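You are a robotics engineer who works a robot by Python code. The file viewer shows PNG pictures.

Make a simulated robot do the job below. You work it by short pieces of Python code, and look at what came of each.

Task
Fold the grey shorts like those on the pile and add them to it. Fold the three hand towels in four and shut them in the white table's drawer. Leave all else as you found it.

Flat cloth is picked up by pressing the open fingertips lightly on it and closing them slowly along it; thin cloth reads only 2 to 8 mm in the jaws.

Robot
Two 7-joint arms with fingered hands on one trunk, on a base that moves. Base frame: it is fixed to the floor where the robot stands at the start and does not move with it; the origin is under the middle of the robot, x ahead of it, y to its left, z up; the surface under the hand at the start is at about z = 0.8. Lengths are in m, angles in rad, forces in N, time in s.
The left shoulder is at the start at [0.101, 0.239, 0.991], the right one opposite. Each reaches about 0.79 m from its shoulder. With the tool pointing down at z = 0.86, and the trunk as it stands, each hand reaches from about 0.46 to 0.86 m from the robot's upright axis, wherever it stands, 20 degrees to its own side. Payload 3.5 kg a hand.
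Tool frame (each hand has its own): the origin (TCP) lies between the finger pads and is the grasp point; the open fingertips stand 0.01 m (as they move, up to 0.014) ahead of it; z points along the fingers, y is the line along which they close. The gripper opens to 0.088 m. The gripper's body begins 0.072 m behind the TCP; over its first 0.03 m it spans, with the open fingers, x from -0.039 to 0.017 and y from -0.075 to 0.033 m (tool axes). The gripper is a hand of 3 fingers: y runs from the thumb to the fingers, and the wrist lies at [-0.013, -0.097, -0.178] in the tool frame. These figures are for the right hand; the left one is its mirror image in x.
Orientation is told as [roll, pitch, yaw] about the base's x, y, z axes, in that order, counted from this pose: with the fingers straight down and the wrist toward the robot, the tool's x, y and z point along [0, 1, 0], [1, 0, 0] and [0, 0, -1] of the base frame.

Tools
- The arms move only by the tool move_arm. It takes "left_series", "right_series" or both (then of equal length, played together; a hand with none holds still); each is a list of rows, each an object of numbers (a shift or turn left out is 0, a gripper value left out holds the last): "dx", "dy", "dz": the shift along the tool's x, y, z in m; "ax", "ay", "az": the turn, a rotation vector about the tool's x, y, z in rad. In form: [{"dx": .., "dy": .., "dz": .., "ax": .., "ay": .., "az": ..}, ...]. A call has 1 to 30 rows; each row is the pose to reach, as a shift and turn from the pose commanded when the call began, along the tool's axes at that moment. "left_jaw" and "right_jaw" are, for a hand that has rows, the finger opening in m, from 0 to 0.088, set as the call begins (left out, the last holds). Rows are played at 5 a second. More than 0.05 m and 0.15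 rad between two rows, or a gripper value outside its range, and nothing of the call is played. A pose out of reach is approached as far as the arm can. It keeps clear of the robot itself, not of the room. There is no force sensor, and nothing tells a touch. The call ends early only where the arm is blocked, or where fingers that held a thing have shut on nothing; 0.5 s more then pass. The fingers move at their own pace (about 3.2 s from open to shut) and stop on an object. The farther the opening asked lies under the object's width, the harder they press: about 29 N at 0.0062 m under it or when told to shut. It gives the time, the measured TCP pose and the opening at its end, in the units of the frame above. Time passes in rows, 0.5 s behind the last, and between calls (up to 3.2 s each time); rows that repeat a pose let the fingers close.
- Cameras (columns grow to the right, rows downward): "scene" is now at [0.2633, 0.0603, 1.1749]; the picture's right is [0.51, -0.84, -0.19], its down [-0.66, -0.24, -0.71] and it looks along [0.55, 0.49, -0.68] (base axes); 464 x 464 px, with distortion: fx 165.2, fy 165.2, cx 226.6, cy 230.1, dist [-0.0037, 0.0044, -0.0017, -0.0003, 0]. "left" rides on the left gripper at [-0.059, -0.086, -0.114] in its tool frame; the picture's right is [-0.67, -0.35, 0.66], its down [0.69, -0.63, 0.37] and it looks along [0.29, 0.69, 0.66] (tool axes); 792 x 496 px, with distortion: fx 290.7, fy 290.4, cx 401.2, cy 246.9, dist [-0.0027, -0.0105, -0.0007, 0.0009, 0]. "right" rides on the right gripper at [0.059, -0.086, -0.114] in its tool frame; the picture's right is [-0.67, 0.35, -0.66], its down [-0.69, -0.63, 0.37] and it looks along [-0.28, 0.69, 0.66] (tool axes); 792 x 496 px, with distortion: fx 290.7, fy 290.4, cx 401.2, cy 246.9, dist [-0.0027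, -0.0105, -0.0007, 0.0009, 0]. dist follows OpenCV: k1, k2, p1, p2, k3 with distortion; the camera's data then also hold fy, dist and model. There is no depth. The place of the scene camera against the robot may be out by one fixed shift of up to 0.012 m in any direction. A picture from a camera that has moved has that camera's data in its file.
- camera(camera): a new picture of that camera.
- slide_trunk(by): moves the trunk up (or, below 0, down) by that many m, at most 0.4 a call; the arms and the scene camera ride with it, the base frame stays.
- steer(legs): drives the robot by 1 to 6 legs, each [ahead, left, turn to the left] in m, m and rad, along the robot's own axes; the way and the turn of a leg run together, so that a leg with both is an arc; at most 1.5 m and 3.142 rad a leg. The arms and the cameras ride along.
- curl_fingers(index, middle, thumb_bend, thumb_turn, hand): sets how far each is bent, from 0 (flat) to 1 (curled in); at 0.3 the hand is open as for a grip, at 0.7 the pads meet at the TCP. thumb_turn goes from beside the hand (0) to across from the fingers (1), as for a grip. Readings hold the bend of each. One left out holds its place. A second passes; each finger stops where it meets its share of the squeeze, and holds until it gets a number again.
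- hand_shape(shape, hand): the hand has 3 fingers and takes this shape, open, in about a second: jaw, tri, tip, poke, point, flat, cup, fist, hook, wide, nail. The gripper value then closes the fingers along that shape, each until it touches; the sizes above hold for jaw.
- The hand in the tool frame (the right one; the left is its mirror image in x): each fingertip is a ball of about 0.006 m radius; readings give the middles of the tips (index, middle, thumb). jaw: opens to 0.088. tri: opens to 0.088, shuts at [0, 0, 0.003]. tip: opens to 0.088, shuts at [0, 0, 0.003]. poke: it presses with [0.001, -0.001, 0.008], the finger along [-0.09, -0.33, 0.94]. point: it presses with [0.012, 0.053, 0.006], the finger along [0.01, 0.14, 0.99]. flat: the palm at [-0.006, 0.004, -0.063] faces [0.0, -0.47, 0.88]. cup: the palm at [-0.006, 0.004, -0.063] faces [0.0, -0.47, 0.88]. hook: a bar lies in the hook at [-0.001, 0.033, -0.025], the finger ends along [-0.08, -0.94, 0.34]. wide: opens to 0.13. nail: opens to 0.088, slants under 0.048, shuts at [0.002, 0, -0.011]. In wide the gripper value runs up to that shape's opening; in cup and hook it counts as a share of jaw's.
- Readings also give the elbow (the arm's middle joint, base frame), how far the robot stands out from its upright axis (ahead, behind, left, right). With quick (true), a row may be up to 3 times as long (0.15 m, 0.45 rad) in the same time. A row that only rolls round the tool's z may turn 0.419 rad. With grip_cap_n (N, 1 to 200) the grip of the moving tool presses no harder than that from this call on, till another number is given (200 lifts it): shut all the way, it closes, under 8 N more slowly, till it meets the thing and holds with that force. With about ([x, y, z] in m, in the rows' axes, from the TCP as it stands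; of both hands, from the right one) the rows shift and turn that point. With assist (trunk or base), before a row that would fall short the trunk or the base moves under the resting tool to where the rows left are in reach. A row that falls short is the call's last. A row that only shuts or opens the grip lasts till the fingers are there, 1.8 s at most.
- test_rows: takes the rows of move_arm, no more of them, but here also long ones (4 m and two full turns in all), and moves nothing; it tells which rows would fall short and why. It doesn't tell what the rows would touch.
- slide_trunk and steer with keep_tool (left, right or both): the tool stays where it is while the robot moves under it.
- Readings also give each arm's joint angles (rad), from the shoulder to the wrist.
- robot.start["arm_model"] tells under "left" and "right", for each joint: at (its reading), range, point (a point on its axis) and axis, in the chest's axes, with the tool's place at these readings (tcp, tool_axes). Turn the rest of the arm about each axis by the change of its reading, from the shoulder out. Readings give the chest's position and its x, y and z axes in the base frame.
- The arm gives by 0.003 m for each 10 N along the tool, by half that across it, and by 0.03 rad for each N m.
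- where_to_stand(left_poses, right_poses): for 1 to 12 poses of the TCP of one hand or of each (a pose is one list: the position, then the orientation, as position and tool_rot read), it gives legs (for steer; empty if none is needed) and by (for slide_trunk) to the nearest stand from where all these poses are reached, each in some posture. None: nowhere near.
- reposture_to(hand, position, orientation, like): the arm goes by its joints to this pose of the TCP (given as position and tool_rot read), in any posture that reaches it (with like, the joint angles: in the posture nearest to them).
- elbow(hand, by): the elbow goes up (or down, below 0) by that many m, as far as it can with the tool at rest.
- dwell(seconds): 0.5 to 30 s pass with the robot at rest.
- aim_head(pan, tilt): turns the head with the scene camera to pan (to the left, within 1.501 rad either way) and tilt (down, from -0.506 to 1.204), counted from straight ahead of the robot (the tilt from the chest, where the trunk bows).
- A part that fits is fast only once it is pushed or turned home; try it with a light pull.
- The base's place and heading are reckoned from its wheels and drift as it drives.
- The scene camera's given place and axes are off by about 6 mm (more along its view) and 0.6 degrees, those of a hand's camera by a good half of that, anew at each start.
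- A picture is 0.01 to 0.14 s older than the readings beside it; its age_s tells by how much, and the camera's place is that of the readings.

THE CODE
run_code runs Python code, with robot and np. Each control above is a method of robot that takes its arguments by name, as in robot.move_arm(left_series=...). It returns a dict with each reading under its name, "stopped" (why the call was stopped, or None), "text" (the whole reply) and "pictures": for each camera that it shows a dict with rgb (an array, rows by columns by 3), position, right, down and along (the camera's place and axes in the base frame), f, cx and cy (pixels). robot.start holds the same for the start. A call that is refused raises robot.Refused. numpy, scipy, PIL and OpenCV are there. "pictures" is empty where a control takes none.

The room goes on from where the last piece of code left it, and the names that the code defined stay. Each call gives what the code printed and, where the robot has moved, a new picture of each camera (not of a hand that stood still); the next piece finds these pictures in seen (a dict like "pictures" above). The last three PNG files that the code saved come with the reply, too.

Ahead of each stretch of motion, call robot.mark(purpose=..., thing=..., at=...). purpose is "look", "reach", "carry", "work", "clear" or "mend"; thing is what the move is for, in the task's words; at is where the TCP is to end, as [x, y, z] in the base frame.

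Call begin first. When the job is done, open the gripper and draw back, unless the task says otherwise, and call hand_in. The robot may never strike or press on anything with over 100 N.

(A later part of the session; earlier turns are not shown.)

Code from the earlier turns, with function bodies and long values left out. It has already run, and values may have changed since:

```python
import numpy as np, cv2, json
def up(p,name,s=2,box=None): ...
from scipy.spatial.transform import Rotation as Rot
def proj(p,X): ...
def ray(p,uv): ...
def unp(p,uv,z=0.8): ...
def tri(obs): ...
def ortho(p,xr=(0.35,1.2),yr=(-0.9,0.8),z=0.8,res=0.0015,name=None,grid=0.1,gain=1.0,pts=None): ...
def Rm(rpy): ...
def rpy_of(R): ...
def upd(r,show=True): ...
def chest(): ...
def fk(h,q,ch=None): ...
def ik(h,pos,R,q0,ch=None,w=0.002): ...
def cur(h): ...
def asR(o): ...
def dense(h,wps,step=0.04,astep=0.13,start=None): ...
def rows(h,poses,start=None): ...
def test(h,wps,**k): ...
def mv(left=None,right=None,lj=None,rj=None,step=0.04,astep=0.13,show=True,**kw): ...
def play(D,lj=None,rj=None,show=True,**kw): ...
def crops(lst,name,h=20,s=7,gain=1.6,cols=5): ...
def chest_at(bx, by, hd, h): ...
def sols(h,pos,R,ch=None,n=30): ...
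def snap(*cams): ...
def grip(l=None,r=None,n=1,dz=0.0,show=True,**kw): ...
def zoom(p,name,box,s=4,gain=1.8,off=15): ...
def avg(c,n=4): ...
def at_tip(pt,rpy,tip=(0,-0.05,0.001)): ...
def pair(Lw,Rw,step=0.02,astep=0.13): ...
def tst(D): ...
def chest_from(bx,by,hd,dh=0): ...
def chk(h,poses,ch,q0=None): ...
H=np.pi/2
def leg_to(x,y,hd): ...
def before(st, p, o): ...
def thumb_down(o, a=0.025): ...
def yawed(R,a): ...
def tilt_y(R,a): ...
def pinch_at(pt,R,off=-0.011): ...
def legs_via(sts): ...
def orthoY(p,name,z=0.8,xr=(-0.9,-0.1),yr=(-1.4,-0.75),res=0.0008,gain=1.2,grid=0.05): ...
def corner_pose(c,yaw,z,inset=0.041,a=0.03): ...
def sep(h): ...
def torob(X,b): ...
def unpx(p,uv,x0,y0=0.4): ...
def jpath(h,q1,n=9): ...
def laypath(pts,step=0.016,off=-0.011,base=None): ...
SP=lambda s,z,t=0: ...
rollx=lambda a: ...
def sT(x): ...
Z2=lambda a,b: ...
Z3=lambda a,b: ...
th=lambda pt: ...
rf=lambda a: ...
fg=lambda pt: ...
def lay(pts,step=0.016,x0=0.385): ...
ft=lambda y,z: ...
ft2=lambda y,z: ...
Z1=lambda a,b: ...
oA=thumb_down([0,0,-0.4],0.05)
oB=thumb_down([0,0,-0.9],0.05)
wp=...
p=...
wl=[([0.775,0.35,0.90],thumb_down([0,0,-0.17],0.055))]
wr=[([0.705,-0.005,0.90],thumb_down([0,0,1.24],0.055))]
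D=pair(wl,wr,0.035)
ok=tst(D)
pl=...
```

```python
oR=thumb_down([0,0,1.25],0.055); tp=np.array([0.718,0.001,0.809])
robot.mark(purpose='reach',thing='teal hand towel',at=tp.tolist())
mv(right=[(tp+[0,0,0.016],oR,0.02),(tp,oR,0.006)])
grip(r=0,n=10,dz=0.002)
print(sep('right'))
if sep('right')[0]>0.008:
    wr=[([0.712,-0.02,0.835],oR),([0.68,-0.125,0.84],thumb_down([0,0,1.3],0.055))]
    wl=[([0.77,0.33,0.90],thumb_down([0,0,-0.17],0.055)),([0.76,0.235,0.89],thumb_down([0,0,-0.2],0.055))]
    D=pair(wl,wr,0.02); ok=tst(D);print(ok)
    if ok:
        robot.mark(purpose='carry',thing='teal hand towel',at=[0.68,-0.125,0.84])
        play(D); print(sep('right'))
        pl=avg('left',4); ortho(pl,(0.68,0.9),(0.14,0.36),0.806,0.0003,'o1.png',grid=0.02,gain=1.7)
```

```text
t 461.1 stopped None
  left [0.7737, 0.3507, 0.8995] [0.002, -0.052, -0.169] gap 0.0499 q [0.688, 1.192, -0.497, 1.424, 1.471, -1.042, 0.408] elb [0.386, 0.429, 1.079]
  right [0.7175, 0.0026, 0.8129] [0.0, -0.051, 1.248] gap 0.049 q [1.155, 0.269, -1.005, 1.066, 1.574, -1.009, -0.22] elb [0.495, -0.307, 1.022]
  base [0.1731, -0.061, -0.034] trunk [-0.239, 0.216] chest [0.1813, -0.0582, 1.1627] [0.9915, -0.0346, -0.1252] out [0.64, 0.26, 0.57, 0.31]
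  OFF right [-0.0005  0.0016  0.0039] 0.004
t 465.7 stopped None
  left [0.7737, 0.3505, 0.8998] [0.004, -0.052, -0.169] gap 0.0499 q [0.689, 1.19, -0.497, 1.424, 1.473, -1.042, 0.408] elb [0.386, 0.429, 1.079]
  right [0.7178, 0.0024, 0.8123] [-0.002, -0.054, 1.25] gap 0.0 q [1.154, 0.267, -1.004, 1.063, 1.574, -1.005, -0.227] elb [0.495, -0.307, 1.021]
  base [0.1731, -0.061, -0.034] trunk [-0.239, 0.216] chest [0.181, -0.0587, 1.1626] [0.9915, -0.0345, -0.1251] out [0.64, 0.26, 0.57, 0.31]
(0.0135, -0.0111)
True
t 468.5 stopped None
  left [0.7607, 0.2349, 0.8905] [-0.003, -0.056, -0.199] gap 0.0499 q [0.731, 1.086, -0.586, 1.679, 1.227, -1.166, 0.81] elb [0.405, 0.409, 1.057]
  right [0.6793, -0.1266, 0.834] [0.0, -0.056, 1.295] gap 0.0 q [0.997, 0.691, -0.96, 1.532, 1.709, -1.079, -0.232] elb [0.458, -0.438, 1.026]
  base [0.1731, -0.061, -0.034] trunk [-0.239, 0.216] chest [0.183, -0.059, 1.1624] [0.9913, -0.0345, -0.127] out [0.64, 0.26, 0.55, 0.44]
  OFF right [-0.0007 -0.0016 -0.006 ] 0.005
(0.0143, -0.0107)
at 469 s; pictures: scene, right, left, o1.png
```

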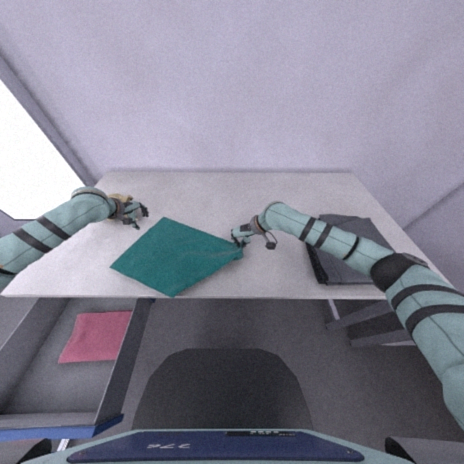

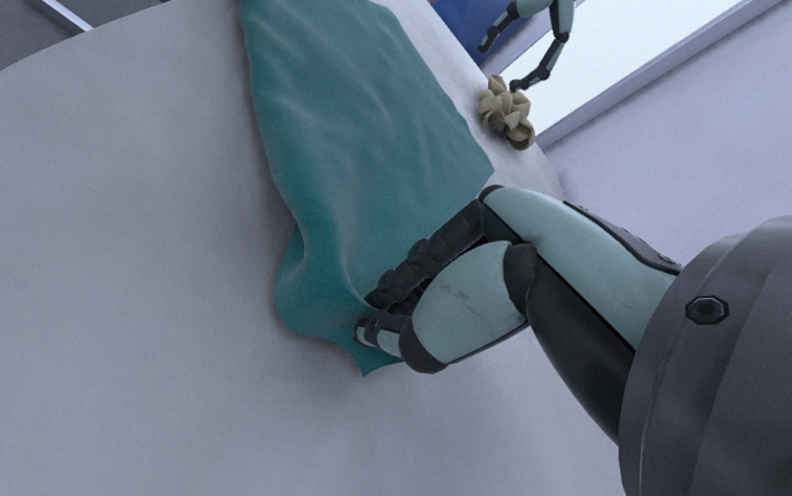

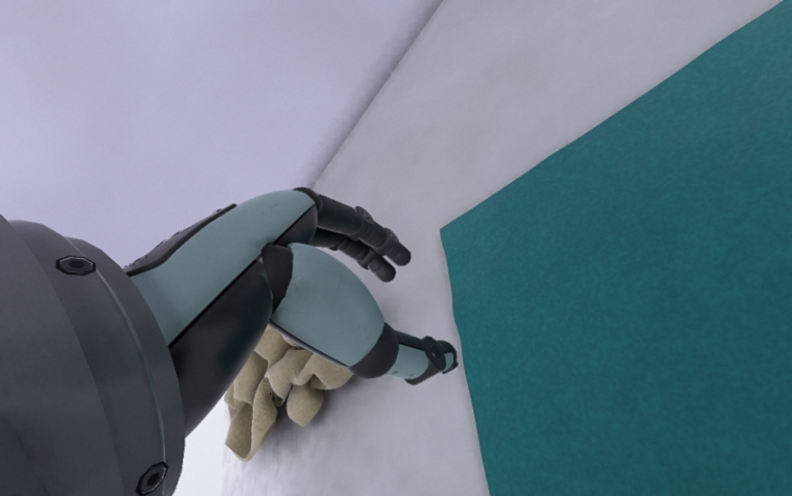

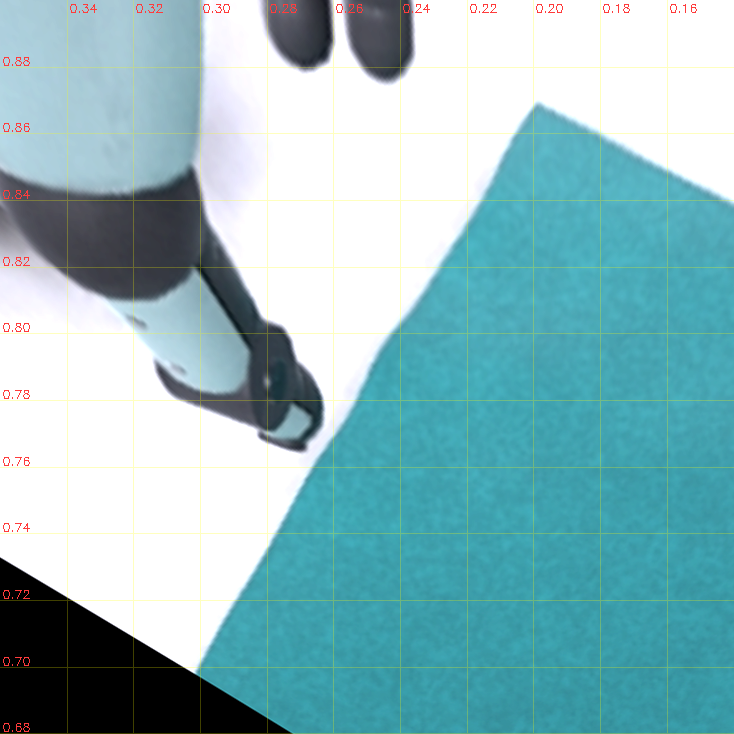

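```python
oL=thumb_down([0,0,-0.5],0.055); K2=np.array([0.869,0.199])
tp=np.array([*(K2+0.041*np.array([-0.87,0.49])+0.024*np.array([-0.46,-0.89])),0.809])
robot.mark(purpose='reach',thing='teal hand towel',at=tp.round(3).tolist())
mv(left=[(tp+[-0.005,0.003,0.035],oL,0.025),(tp+[0,0,0.012],oL,0.012),(tp,oL,0.006)])
grip(l=0,n=10,dz=0.002)
print(sep('left'),sep('right'))
```

```text
t 470.6 stopped None
  left [0.8224, 0.197, 0.8133] [0.0, -0.051, -0.497] gap 0.0501 q [0.878, 0.785, -0.66, 1.124, 1.417, -0.948, 0.058] elb [0.459, 0.335, 1.023]
  right [0.6785, -0.1273, 0.834] [0.0, -0.056, 1.295] gap 0.0 q [0.995, 0.689, -0.96, 1.529, 1.71, -1.079, -0.236] elb [0.458, -0.438, 1.026]
  base [0.1731, -0.061, -0.034] trunk [-0.239, 0.216] chest [0.1814, -0.0601, 1.1625] [0.9915, -0.0343, -0.1255] out [0.7, 0.26, 0.48, 0.44]
  OFF left [ 0.0001 -0.0007  0.0043] 0.005
t 474.9 stopped None
  left [0.8228, 0.1973, 0.812] [0.0, -0.052, -0.497] gap 0.0 q [0.878, 0.782, -0.66, 1.119, 1.417, -0.942, 0.052] elb [0.459, 0.334, 1.022]
  right [0.6786, -0.1271, 0.8342] [0.0, -0.056, 1.295] gap 0.0 q [0.997, 0.688, -0.958, 1.527, 1.71, -1.079, -0.236] elb [0.459, -0.437, 1.026]
  base [0.1731, -0.061, -0.034] trunk [-0.239, 0.216] chest [0.1813, -0.0599, 1.1624] [0.9915, -0.0343, -0.1255] out [0.68, 0.26, 0.48, 0.44]
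(0.0139, -0.0108) (0.0143, -0.0107)
at 475 s; pictures: scene, left
```

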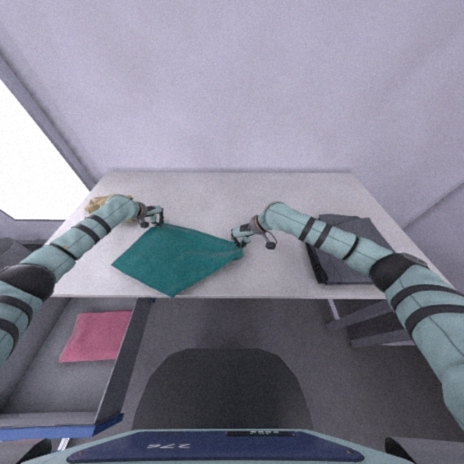

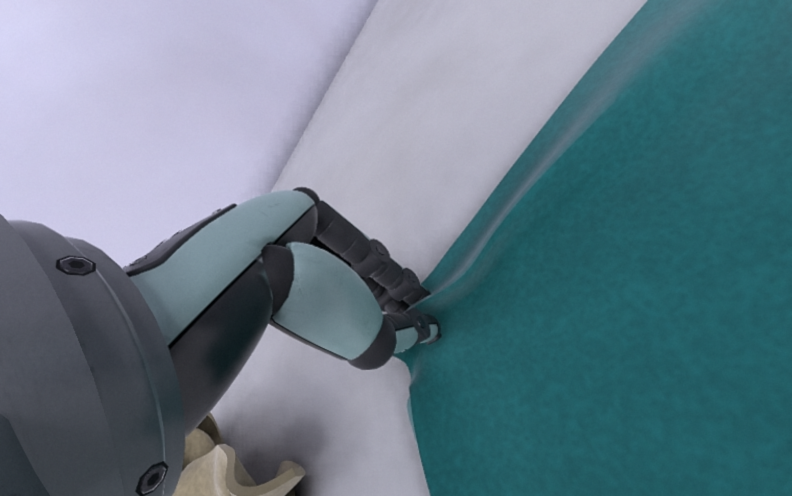

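```python
PHI=-0.10
fv=np.array([np.cos(PHI),np.sin(PHI),0]); lv=np.array([-np.sin(PHI),np.cos(PHI),0])
def lean(R,a): return Rot.from_rotvec(-a*lv).as_matrix()@asR(R)
def TW(X,Y,z): return np.array([0.70,0.07,0])+fv*(X-0.70)+lv*Y+np.array([0,0,z])
def two(X,z,ang,a,half=0.179,dm=0.022,yl=0.0,yr=1.5):
    # ang: direction of the cloth towards the top edge (0 = forward, pi/2 = up)
    dX,dZ=dm*np.cos(ang),dm*np.sin(ang)
    return pinch_at(TW(X-dX,half,z-dZ),lean([0,0,PHI+yl],a)),pinch_at(TW(X+dX,-half,z+dZ),lean([0,0,PHI+yr],a))
W=[two(0.755,0.90,0.9,0.15,0.177,yl=-0.25,yr=1.45),two(0.75,1.02,1.4,0.35,yl=-0.1),two(0.76,1.12,H,0.5)]
W[0]=(pinch_at([0.795,0.215,0.89],lean([0,0,-0.4],0.1)),pinch_at([0.70,-0.128,0.91],lean([0,0,1.33],0.1)))
D=pair([w[0] for w in W],[w[1] for w in W],0.025); ok=tst(D);print(len(D['left']),ok)
if ok:
    robot.mark(purpose='work',thing='teal hand towel',at=W[-1][0][0].round(3).tolist())
    play(D); print(sep('left'),sep('right'))
    p=avg('scene',4); zoom(p,'z1.png',(60,100,330,310),3.5,1.4,0)
```

```text
15 True
t 478.4 stopped None
  left [0.7867, 0.2421, 1.0978] [-0.002, -0.503, -0.101] gap 0.0 q [0.792, 1.225, -0.312, 1.908, 1.094, -1.192, 1.033] elb [0.398, 0.43, 1.105]
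  right [0.7453, -0.1029, 1.1422] [-0.492, -0.038, 1.408] gap 0.0 q [1.566, 0.787, -0.848, 1.599, 1.803, -1.374, -0.068] elb [0.51, -0.417, 1.193]
  base [0.1731, -0.061, -0.034] trunk [-0.239, 0.216] chest [0.1831, -0.0588, 1.1621] [0.9913, -0.0344, -0.1273] out [0.62, 0.26, 0.57, 0.42]
  OFF left [-0.0005  0.0009 -0.0055] 0.004
(0.0142, -0.0092) (0.013, -0.0101)
at 479 s; pictures: scene, right, left, z1.png
```

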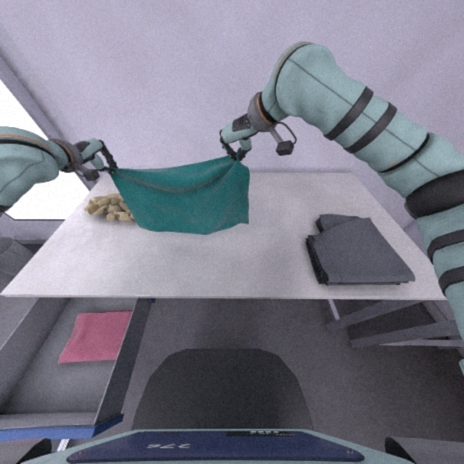

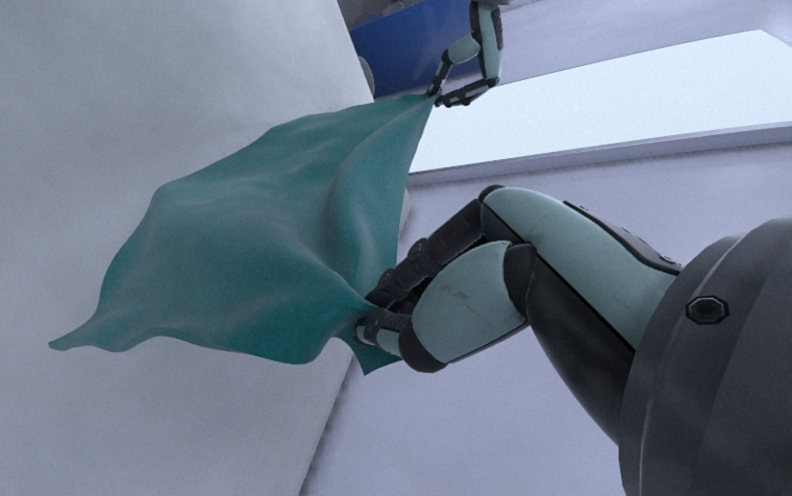

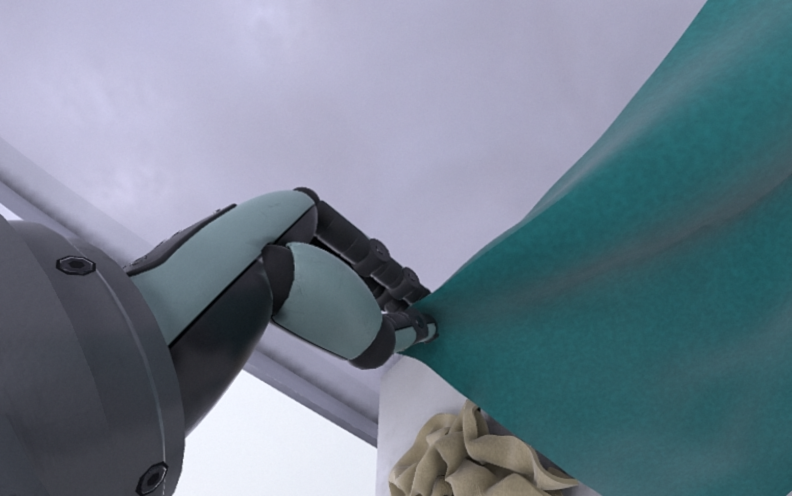

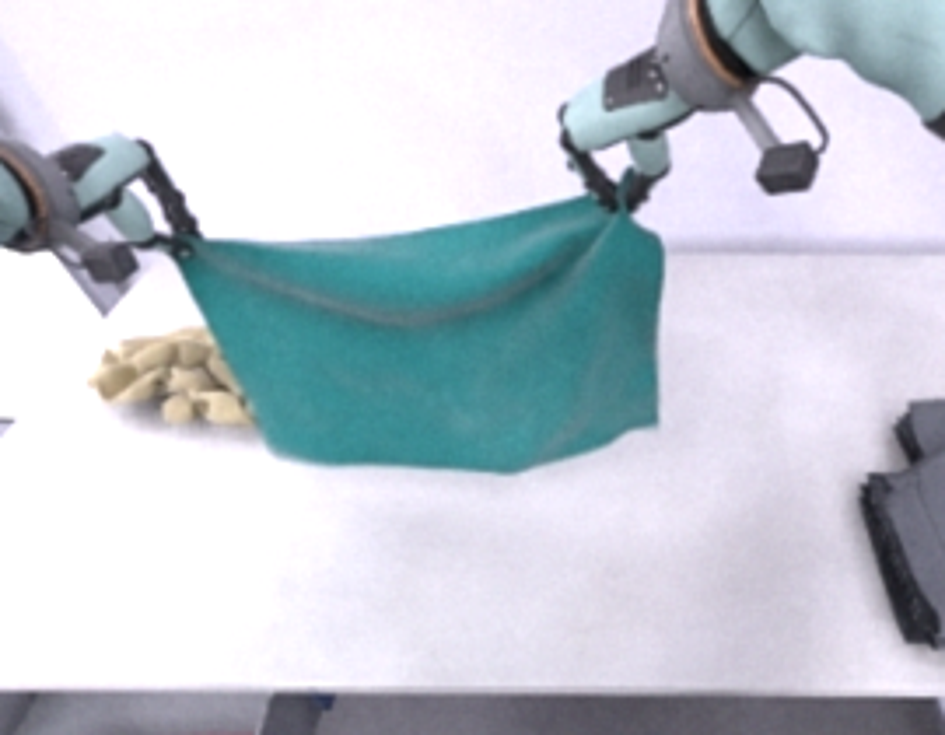

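```python
p=avg('scene',6);pr=avg('right',3)
zoom(p,'z1.png',(90,130,280,260),5,1.5,0); zoom(pr,'z2.png',(20,60,480,400),2,1.7,0)
Z=lambda a,b:(60+a/3.5-.5,100+b/3.5-.5)
print(tri([(p,Z(657,425)),(pr,(50,345))]),tri([(p,Z(510,472)),(pr,(157,190))]),tri([(p,Z(275,452)),(pr,(272,128))]))
```

```text
(array([ 0.7247, -0.162 ,  0.91  ]), [0.0094, 0.0094]) (array([ 0.7101, -0.004 ,  0.8527]), [0.0091, 0.0091]) (array([0.7705, 0.27  , 0.7993]), [0.0318, 0.0318])
at 482 s; pictures: z1.png, z2.png
```

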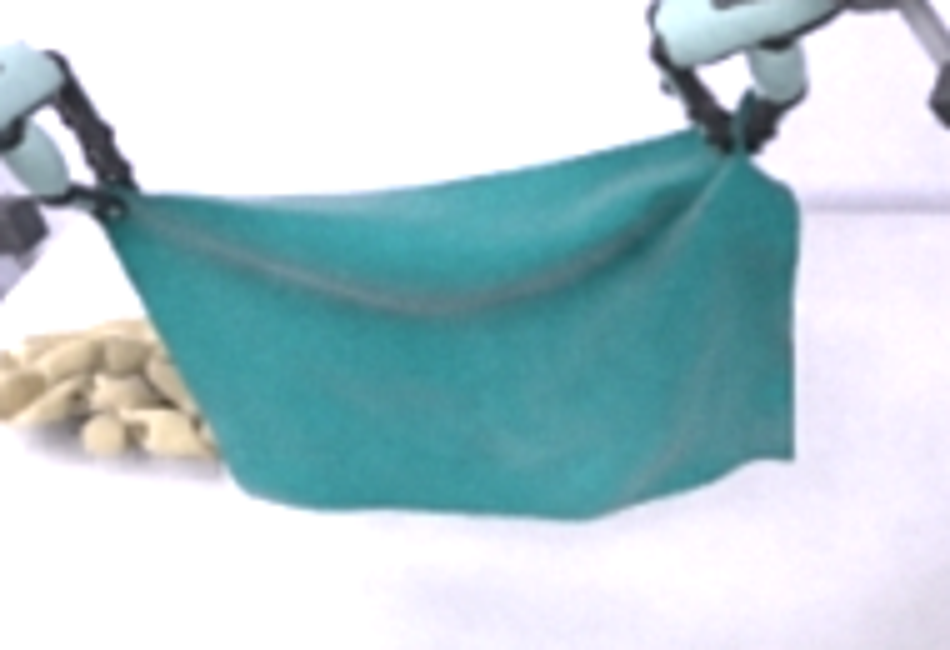

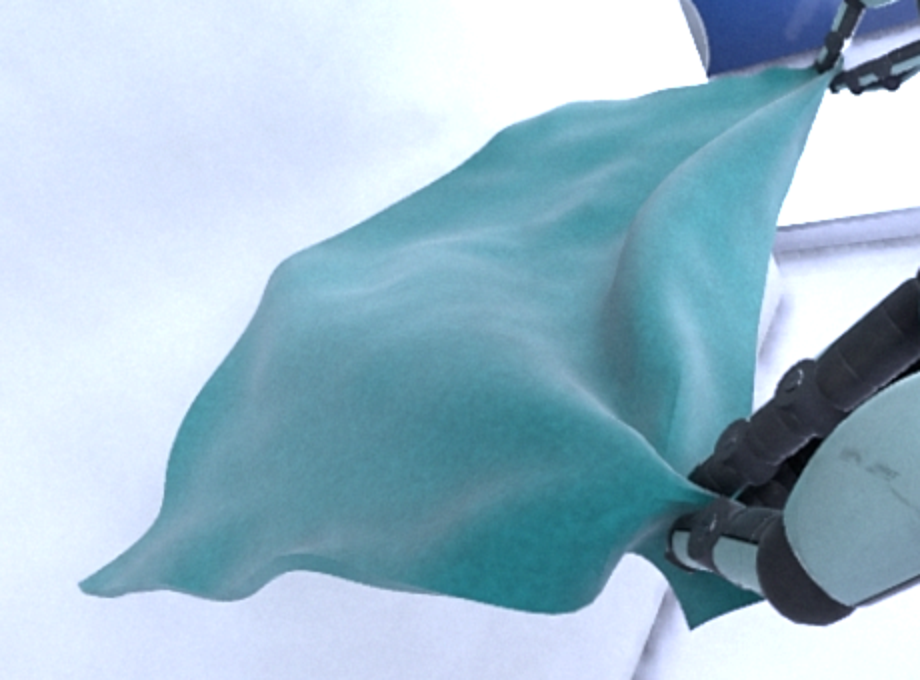

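```python
k=dict(half=0.183,dm=0.014)
W=[two(0.785,1.09,H,0.55,**k),two(0.705,1.055,H,0.45,**k),two(0.66,1.02,H,0.4,**k),two(0.615,0.98,H,0.3,**k),two(0.585,0.945,H,0.3,**k)]
D=pair([w[0] for w in W],[w[1] for w in W],0.018); ok=tst(D);print(len(D['left']),ok)
if ok:
    play(D); print(sep('left'),sep('right'))
    p=avg('scene',4); ortho(p,(0.48,0.92),(-0.25,0.4),0.805,0.0008,'o1.png',grid=0.05,gain=1.5)
    pr=avg('right',3); ortho(pr,(0.48,0.92),(-0.25,0.4),0.805,0.0008,'o2.png',grid=0.05,gain=1.5)
```

```text
19 True
t 486.0 stopped None
  left [0.6143, 0.2629, 0.9342] [0.0, -0.297, -0.101] gap 0.0 q [-0.054, 1.347, -0.044, 2.354, 0.82, -1.042, 1.23] elb [0.248, 0.472, 1.088]
  right [0.5694, -0.0914, 0.9584] [-0.302, -0.017, 1.41] gap 0.0 q [1.18, 0.862, -1.028, 2.253, 1.375, -1.286, 0.442] elb [0.471, -0.466, 1.093]
  base [0.1731, -0.061, -0.034] trunk [-0.239, 0.216] chest [0.1817, -0.0588, 1.1622] [0.9914, -0.0345, -0.1261] out [0.46, 0.26, 0.61, 0.46]
(0.0138, -0.0094) (0.0135, -0.0103)
at 487 s; pictures: scene, right, left, o1.png, o2.png
```

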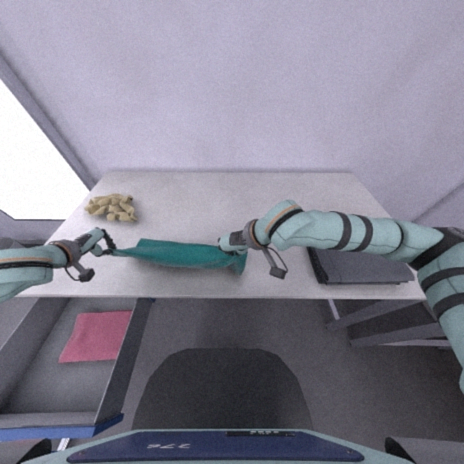

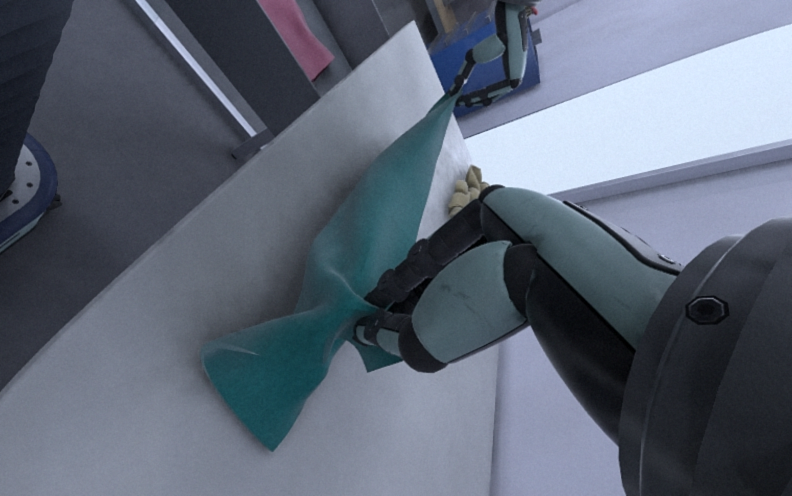

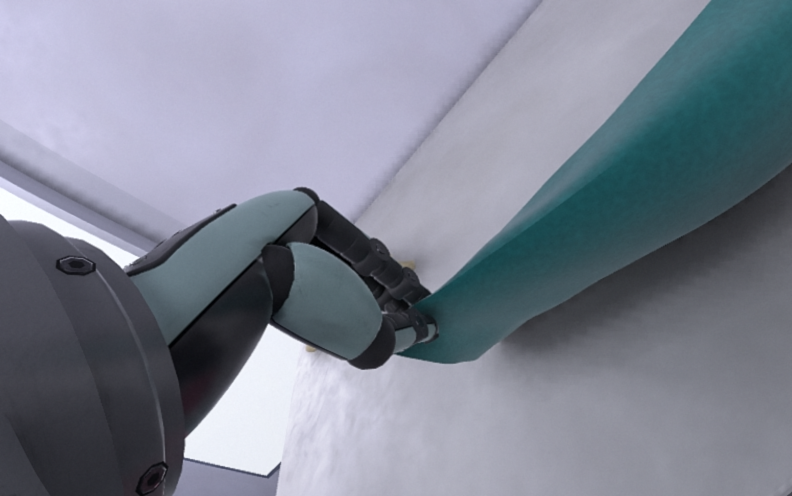

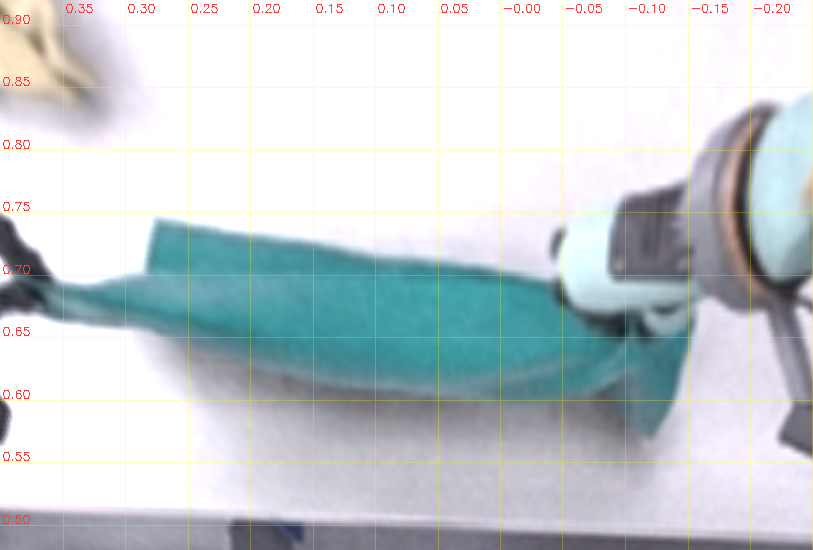

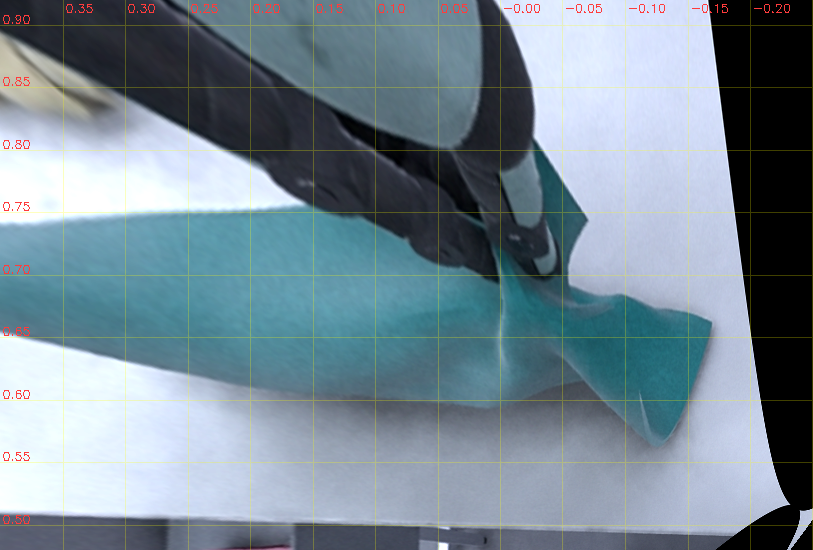

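```python
PHI=-0.14
fv=np.array([np.cos(PHI),np.sin(PHI),0]); lv=np.array([-np.sin(PHI),np.cos(PHI),0])
Lf=np.array([0.672,0.252,0]); Rf=np.array([0.664,-0.114,0])
def both(dl,zl,al,dr,zr,ar): return pinch_at(Lf+fv*dl+[0,0,zl],lean([0,0,PHI],al),-0.0094),pinch_at(Rf+fv*dr+[0,0,zr],lean([0,0,PHI+1.55],ar),-0.0103)
W=[both(-0.088,0.895,0.1,-0.118,0.925,0.15),both(-0.07,0.88,0.1,-0.095,0.912,0.1),both(-0.035,0.865,0.2,-0.05,0.885,0.0),both(0,0.84,0.35,0,0.838,-0.1)]
D=pair([w[0] for w in W],[w[1] for w in W],0.014); ok=tst(D);print(len(D['left']),ok)
if ok:
    play(D); print(sep('left'),sep('right'))
    p=avg('scene',4); ortho(p,(0.48,0.85),(-0.25,0.4),0.808,0.0007,'o1.png',grid=0.05,gain=1.5)
    pr=avg('right',3); ortho(pr,(0.48,0.85),(-0.25,0.4),0.808,0.0007,'o2.png',grid=0.05,gain=1.5)
    pl=avg('left',3); ortho(pl,(0.48,0.85),(-0.25,0.4),0.808,0.0007,'o3.png',grid=0.05,gain=1.5)
```

```text
15 True
t 490.0 stopped None
  left [0.6802, 0.2506, 0.8435] [0.003, -0.347, -0.145] gap 0.0 q [0.159, 1.044, -0.325, 2.014, 0.567, -0.845, 0.99] elb [0.283, 0.431, 0.999]
  right [0.6659, -0.1041, 0.8384] [0.094, -0.002, 1.41] gap 0.0 q [1.101, 0.632, -1.04, 1.435, 1.904, -1.187, -0.281] elb [0.48, -0.414, 1.042]
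  base [0.1731, -0.061, -0.034] trunk [-0.239, 0.216] chest [0.1828, -0.0588, 1.1622] [0.9913, -0.0345, -0.127] out [0.57, 0.26, 0.57, 0.41]
(0.0139, -0.0091) (0.0135, -0.0103)
at 490 s; pictures: scene, right, left, o1.png, o2.png, o3.png
```

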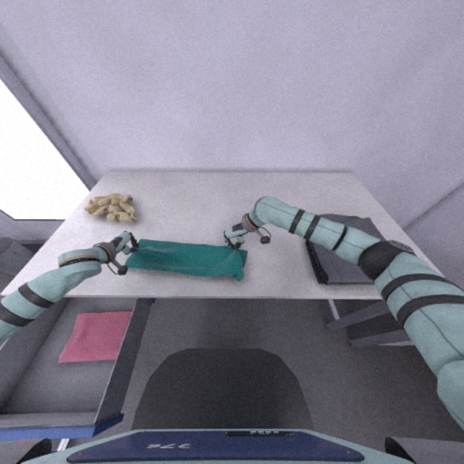

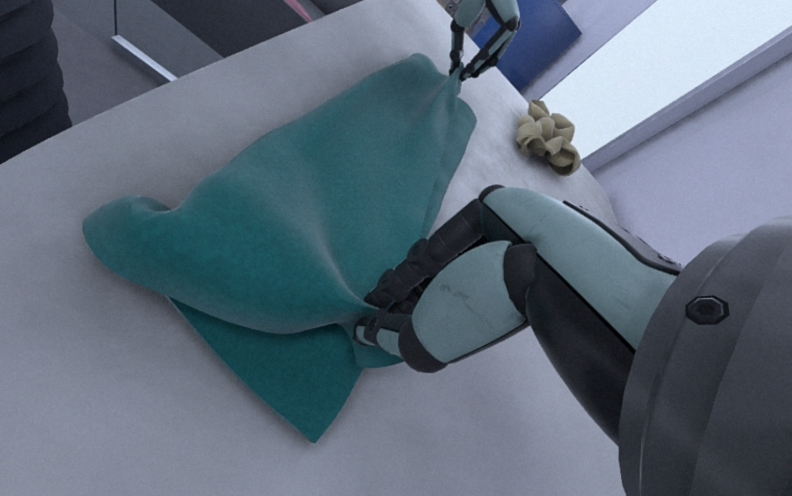

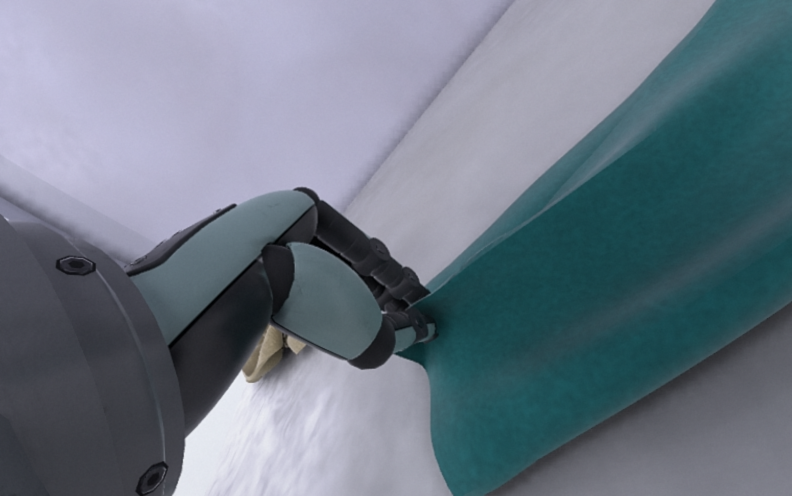

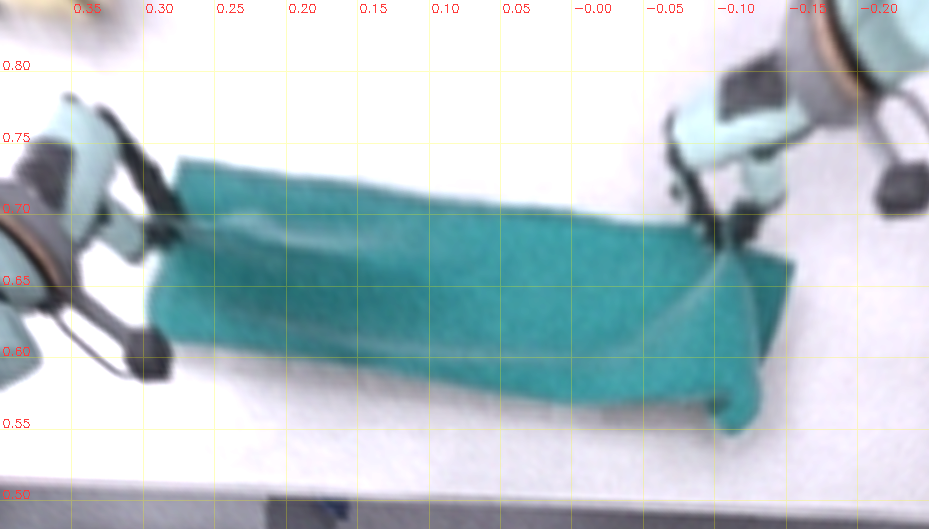

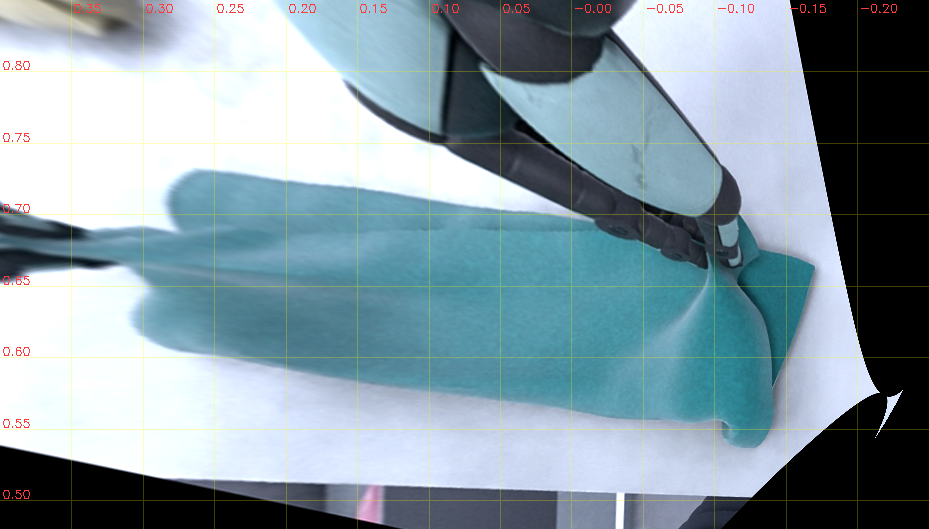

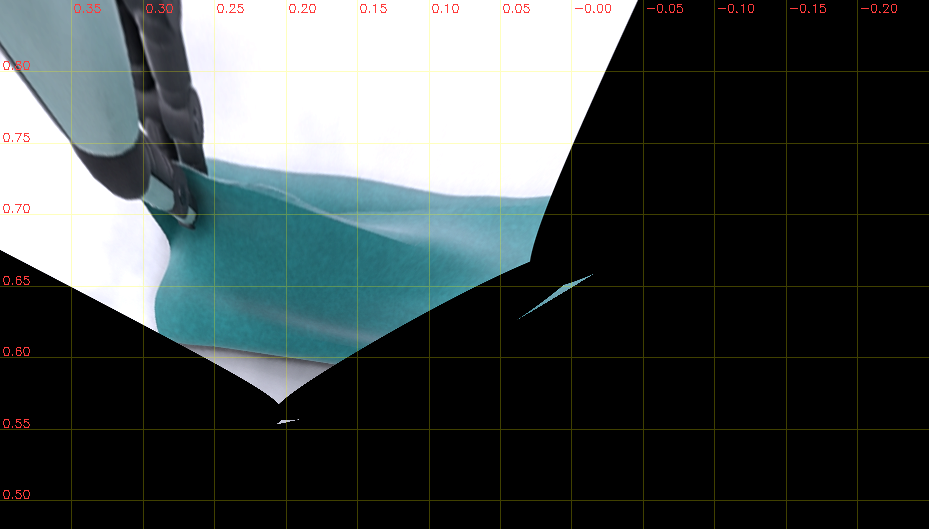

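```python
pL,RL=cur('left');pR,RR=cur('right')
wl=[(pL+fv*0.012,RL),(pL+fv*0.018+[0,0,0.012],RL),(pL+fv*0.01+[0,0,0.06],RL),(np.array([0.675,0.235,0.94]),thumb_down([0,0,-0.9],0.1))]
wr=[(pR-lv*0.02,RR),(pR-lv*0.035+[0,0,0.012],RR),(pR-lv*0.04+[0,0,0.06],RR),(np.array([0.70,-0.22,0.95]),Rm([0,0,1.2]))]
D={'left':dense('left',[wl[0]+(0.003,),wl[1]+(0.0045,),wl[2]+(0.017,),wl[3]]),'right':dense('right',[wr[0]+(0.005,),wr[1]+(0.0065,),wr[2]+(0.017,),wr[3]+(0.017,)])}
print({h:len(D[h]) for h in D})
robot.mark(purpose='clear',thing='teal hand towel',at=[0.675,0.235,0.94])
play(D,lj=0.06,rj=0.055)
p=avg('scene',6); ortho(p,(0.48,0.85),(-0.25,0.4),0.808,0.0007,'o1.png',grid=0.05,gain=1.5)
pr=avg('right',3); ortho(pr,(0.48,0.85),(-0.25,0.4),0.808,0.0007,'o2.png',grid=0.05,gain=1.5)
pl=avg('left',3); ortho(pl,(0.48,0.85),(-0.25,0.4),0.808,0.0007,'o3.png',grid=0.05,gain=1.5)
```

```text
{'left': 17, 'right': 16}
t 493.9 stopped None
  left [0.6754, 0.2348, 0.9398] [0.002, -0.103, -0.902] gap 0.0603 q [0.628, 1.41, -0.55, 1.824, 2.025, -0.974, -0.227] elb [0.352, 0.456, 1.125]
  right [0.7005, -0.2201, 0.95] [0.005, 0.002, 1.196] gap 0.0534 q [1.164, 0.99, -0.916, 1.625, 2.012, -1.257, -0.124] elb [0.452, -0.497, 1.112]
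  base [0.1731, -0.061, -0.034] trunk [-0.239, 0.216] chest [0.183, -0.0594, 1.1621] [0.9913, -0.0343, -0.1272] out [0.57, 0.26, 0.59, 0.5]
at 494 s; pictures: scene, right, left, o1.png, o2.png, o3.png
```

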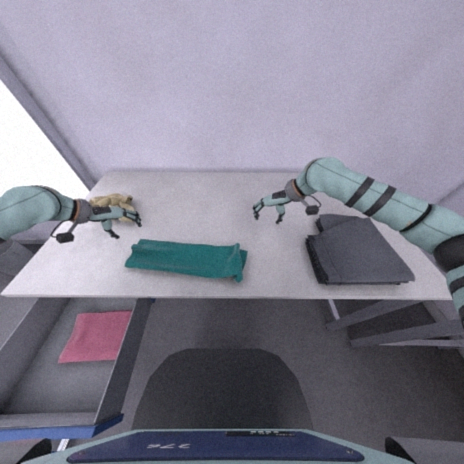

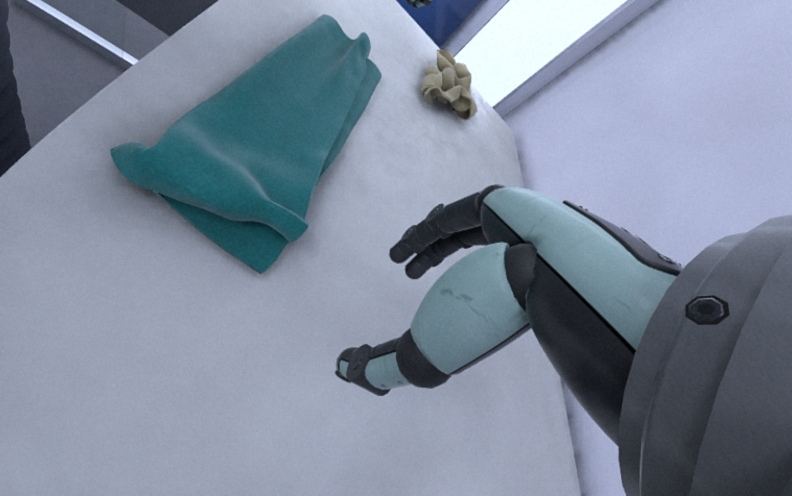

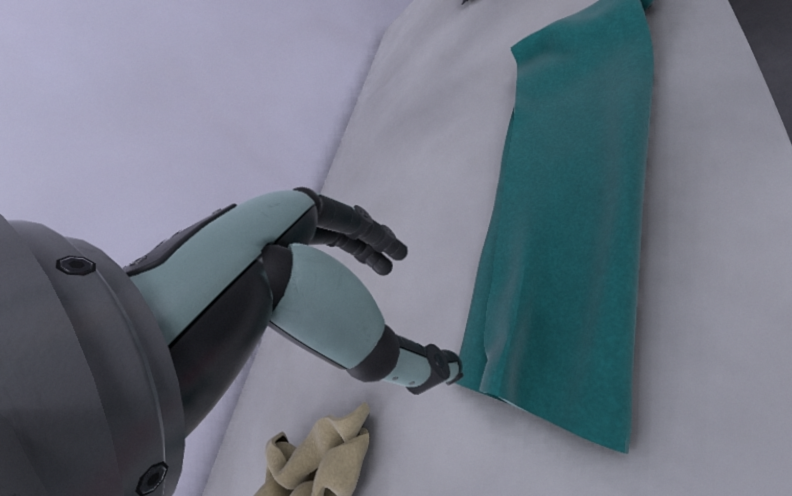

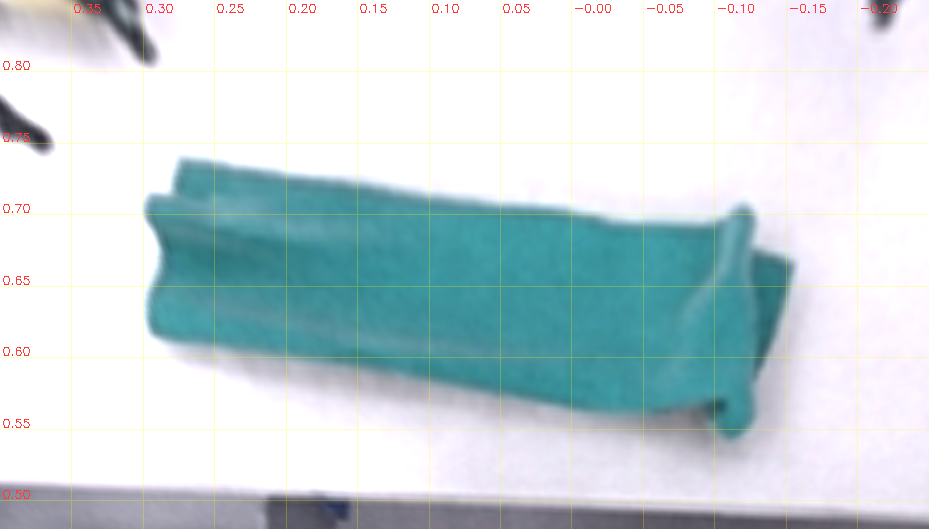

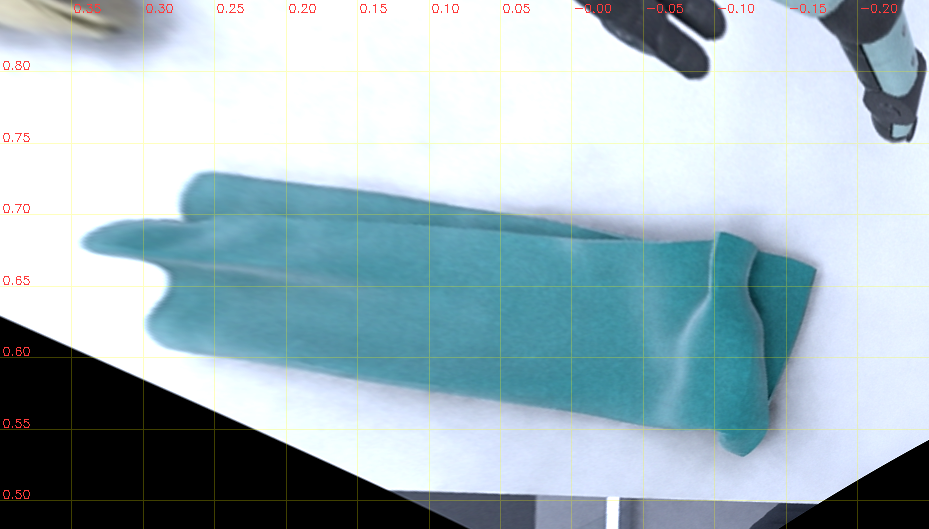

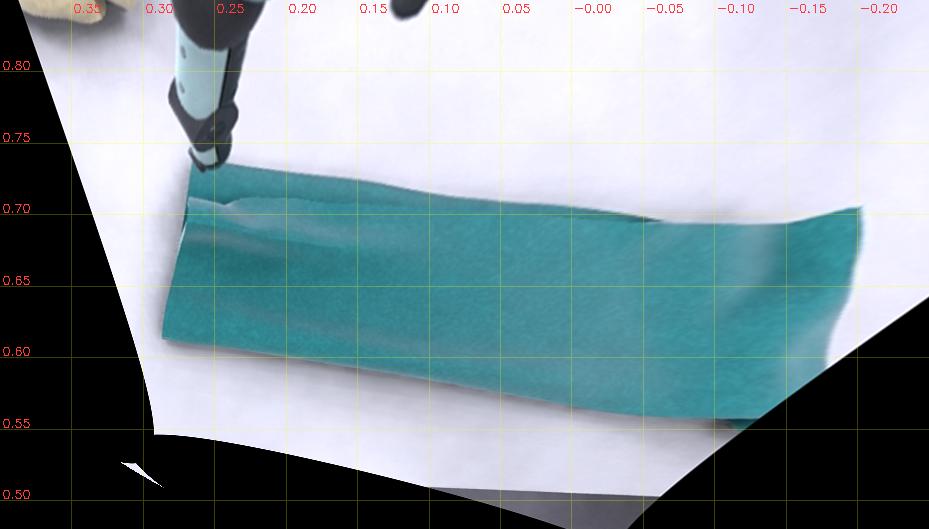

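```python
pr=avg('right',8);pl=avg('left',8);p=avg('scene',12)
zoom(pr,'z1.png',(100,120,330,290),4.5,2.3,10)
zoom(pr,'z2.png',(290,0,400,110),8,2.3,10)
zoom(pl,'z3.png',(440,300,640,470),5,2.6,10)
```

```text
at 494 s; pictures: z1.png, z2.png, z3.png
```

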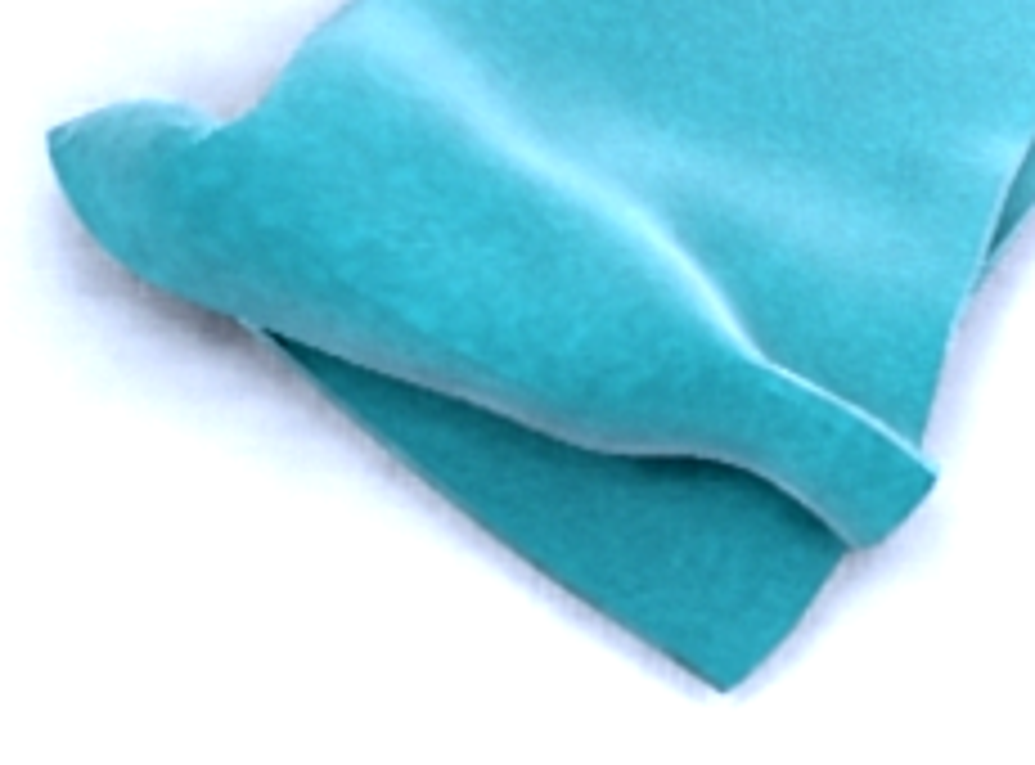

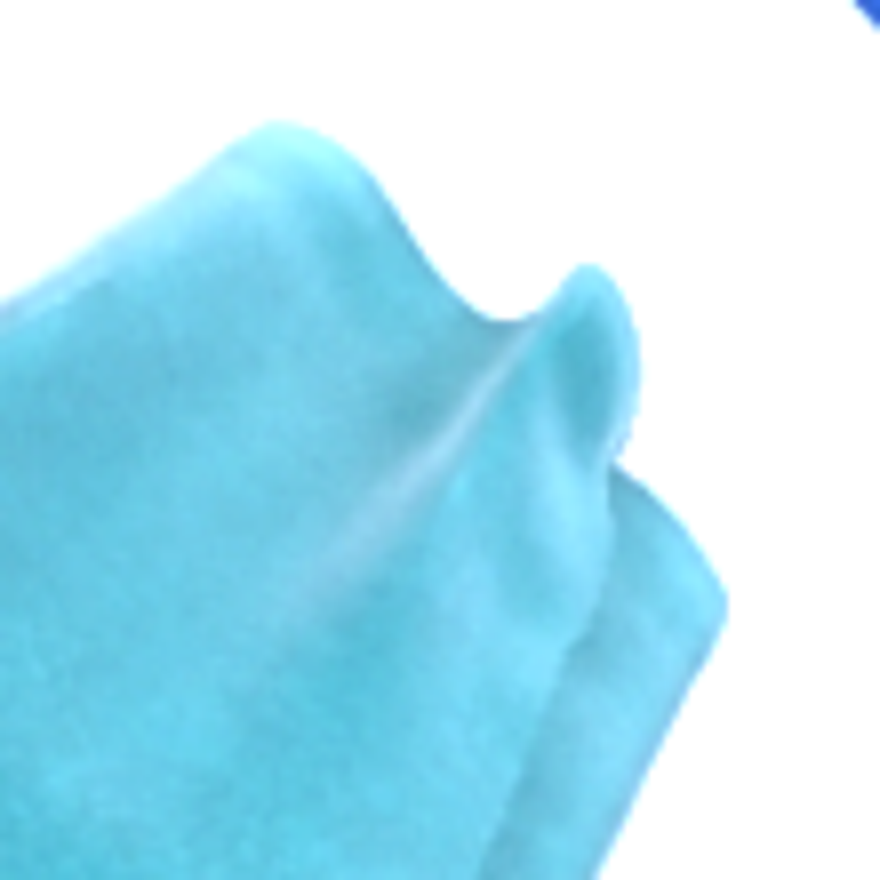

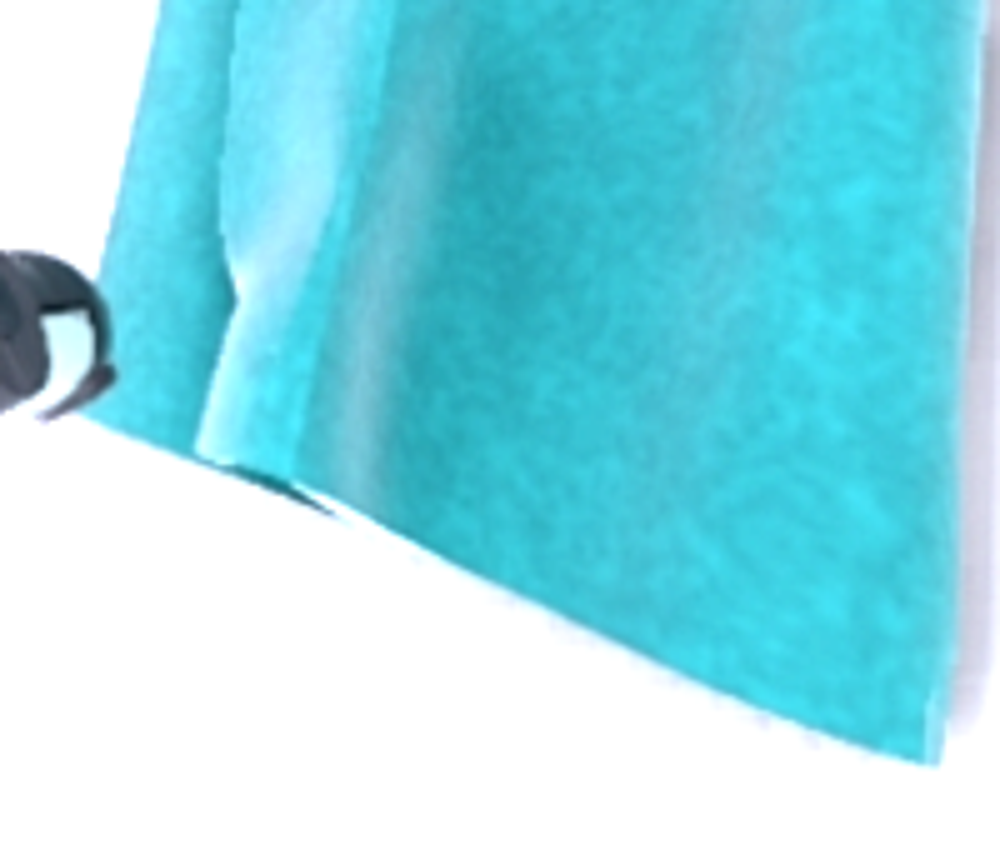

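```python
zoom(pl,'z3.png',(480,0,680,130),5,2.6,10)
zoom(p,'z1.png',(215,235,260,290),16,2.0,10)
zoom(p,'z2.png',(115,230,165,275),16,2.0,10)
print('R crest',tri([(pr,(100+937/4.5-.5,120+478/4.5-.5)),(pl,(511,47))]))
print('R outer',unp(pr,(100+858/4.5-.5,120+548/4.5-.5),0.83),unp(pr,(100+858/4.5-.5,120+548/4.5-.5),0.82))
print('L crest',tri([(pr,(290+590/8-.5,265/8-.5)),(pl,(440+255/5-.5,300+470/5-.5))]))
print(pr['position'],pl['position'])
```

```text
R crest (array([ 0.6806, -0.1275,  0.8435]), [0.0028, 0.0028])
R outer [[ 0.6711 -0.1425  0.83  ]] [[ 0.6735 -0.1366  0.82  ]]
L crest (array([0.6753, 0.2691, 0.8404]), [0.0072, 0.0072])
[ 0.6146 -0.2786  1.064 ] [0.5687 0.2757 1.0446]
at 494 s; pictures: z3.png, z1.png, z2.png
```

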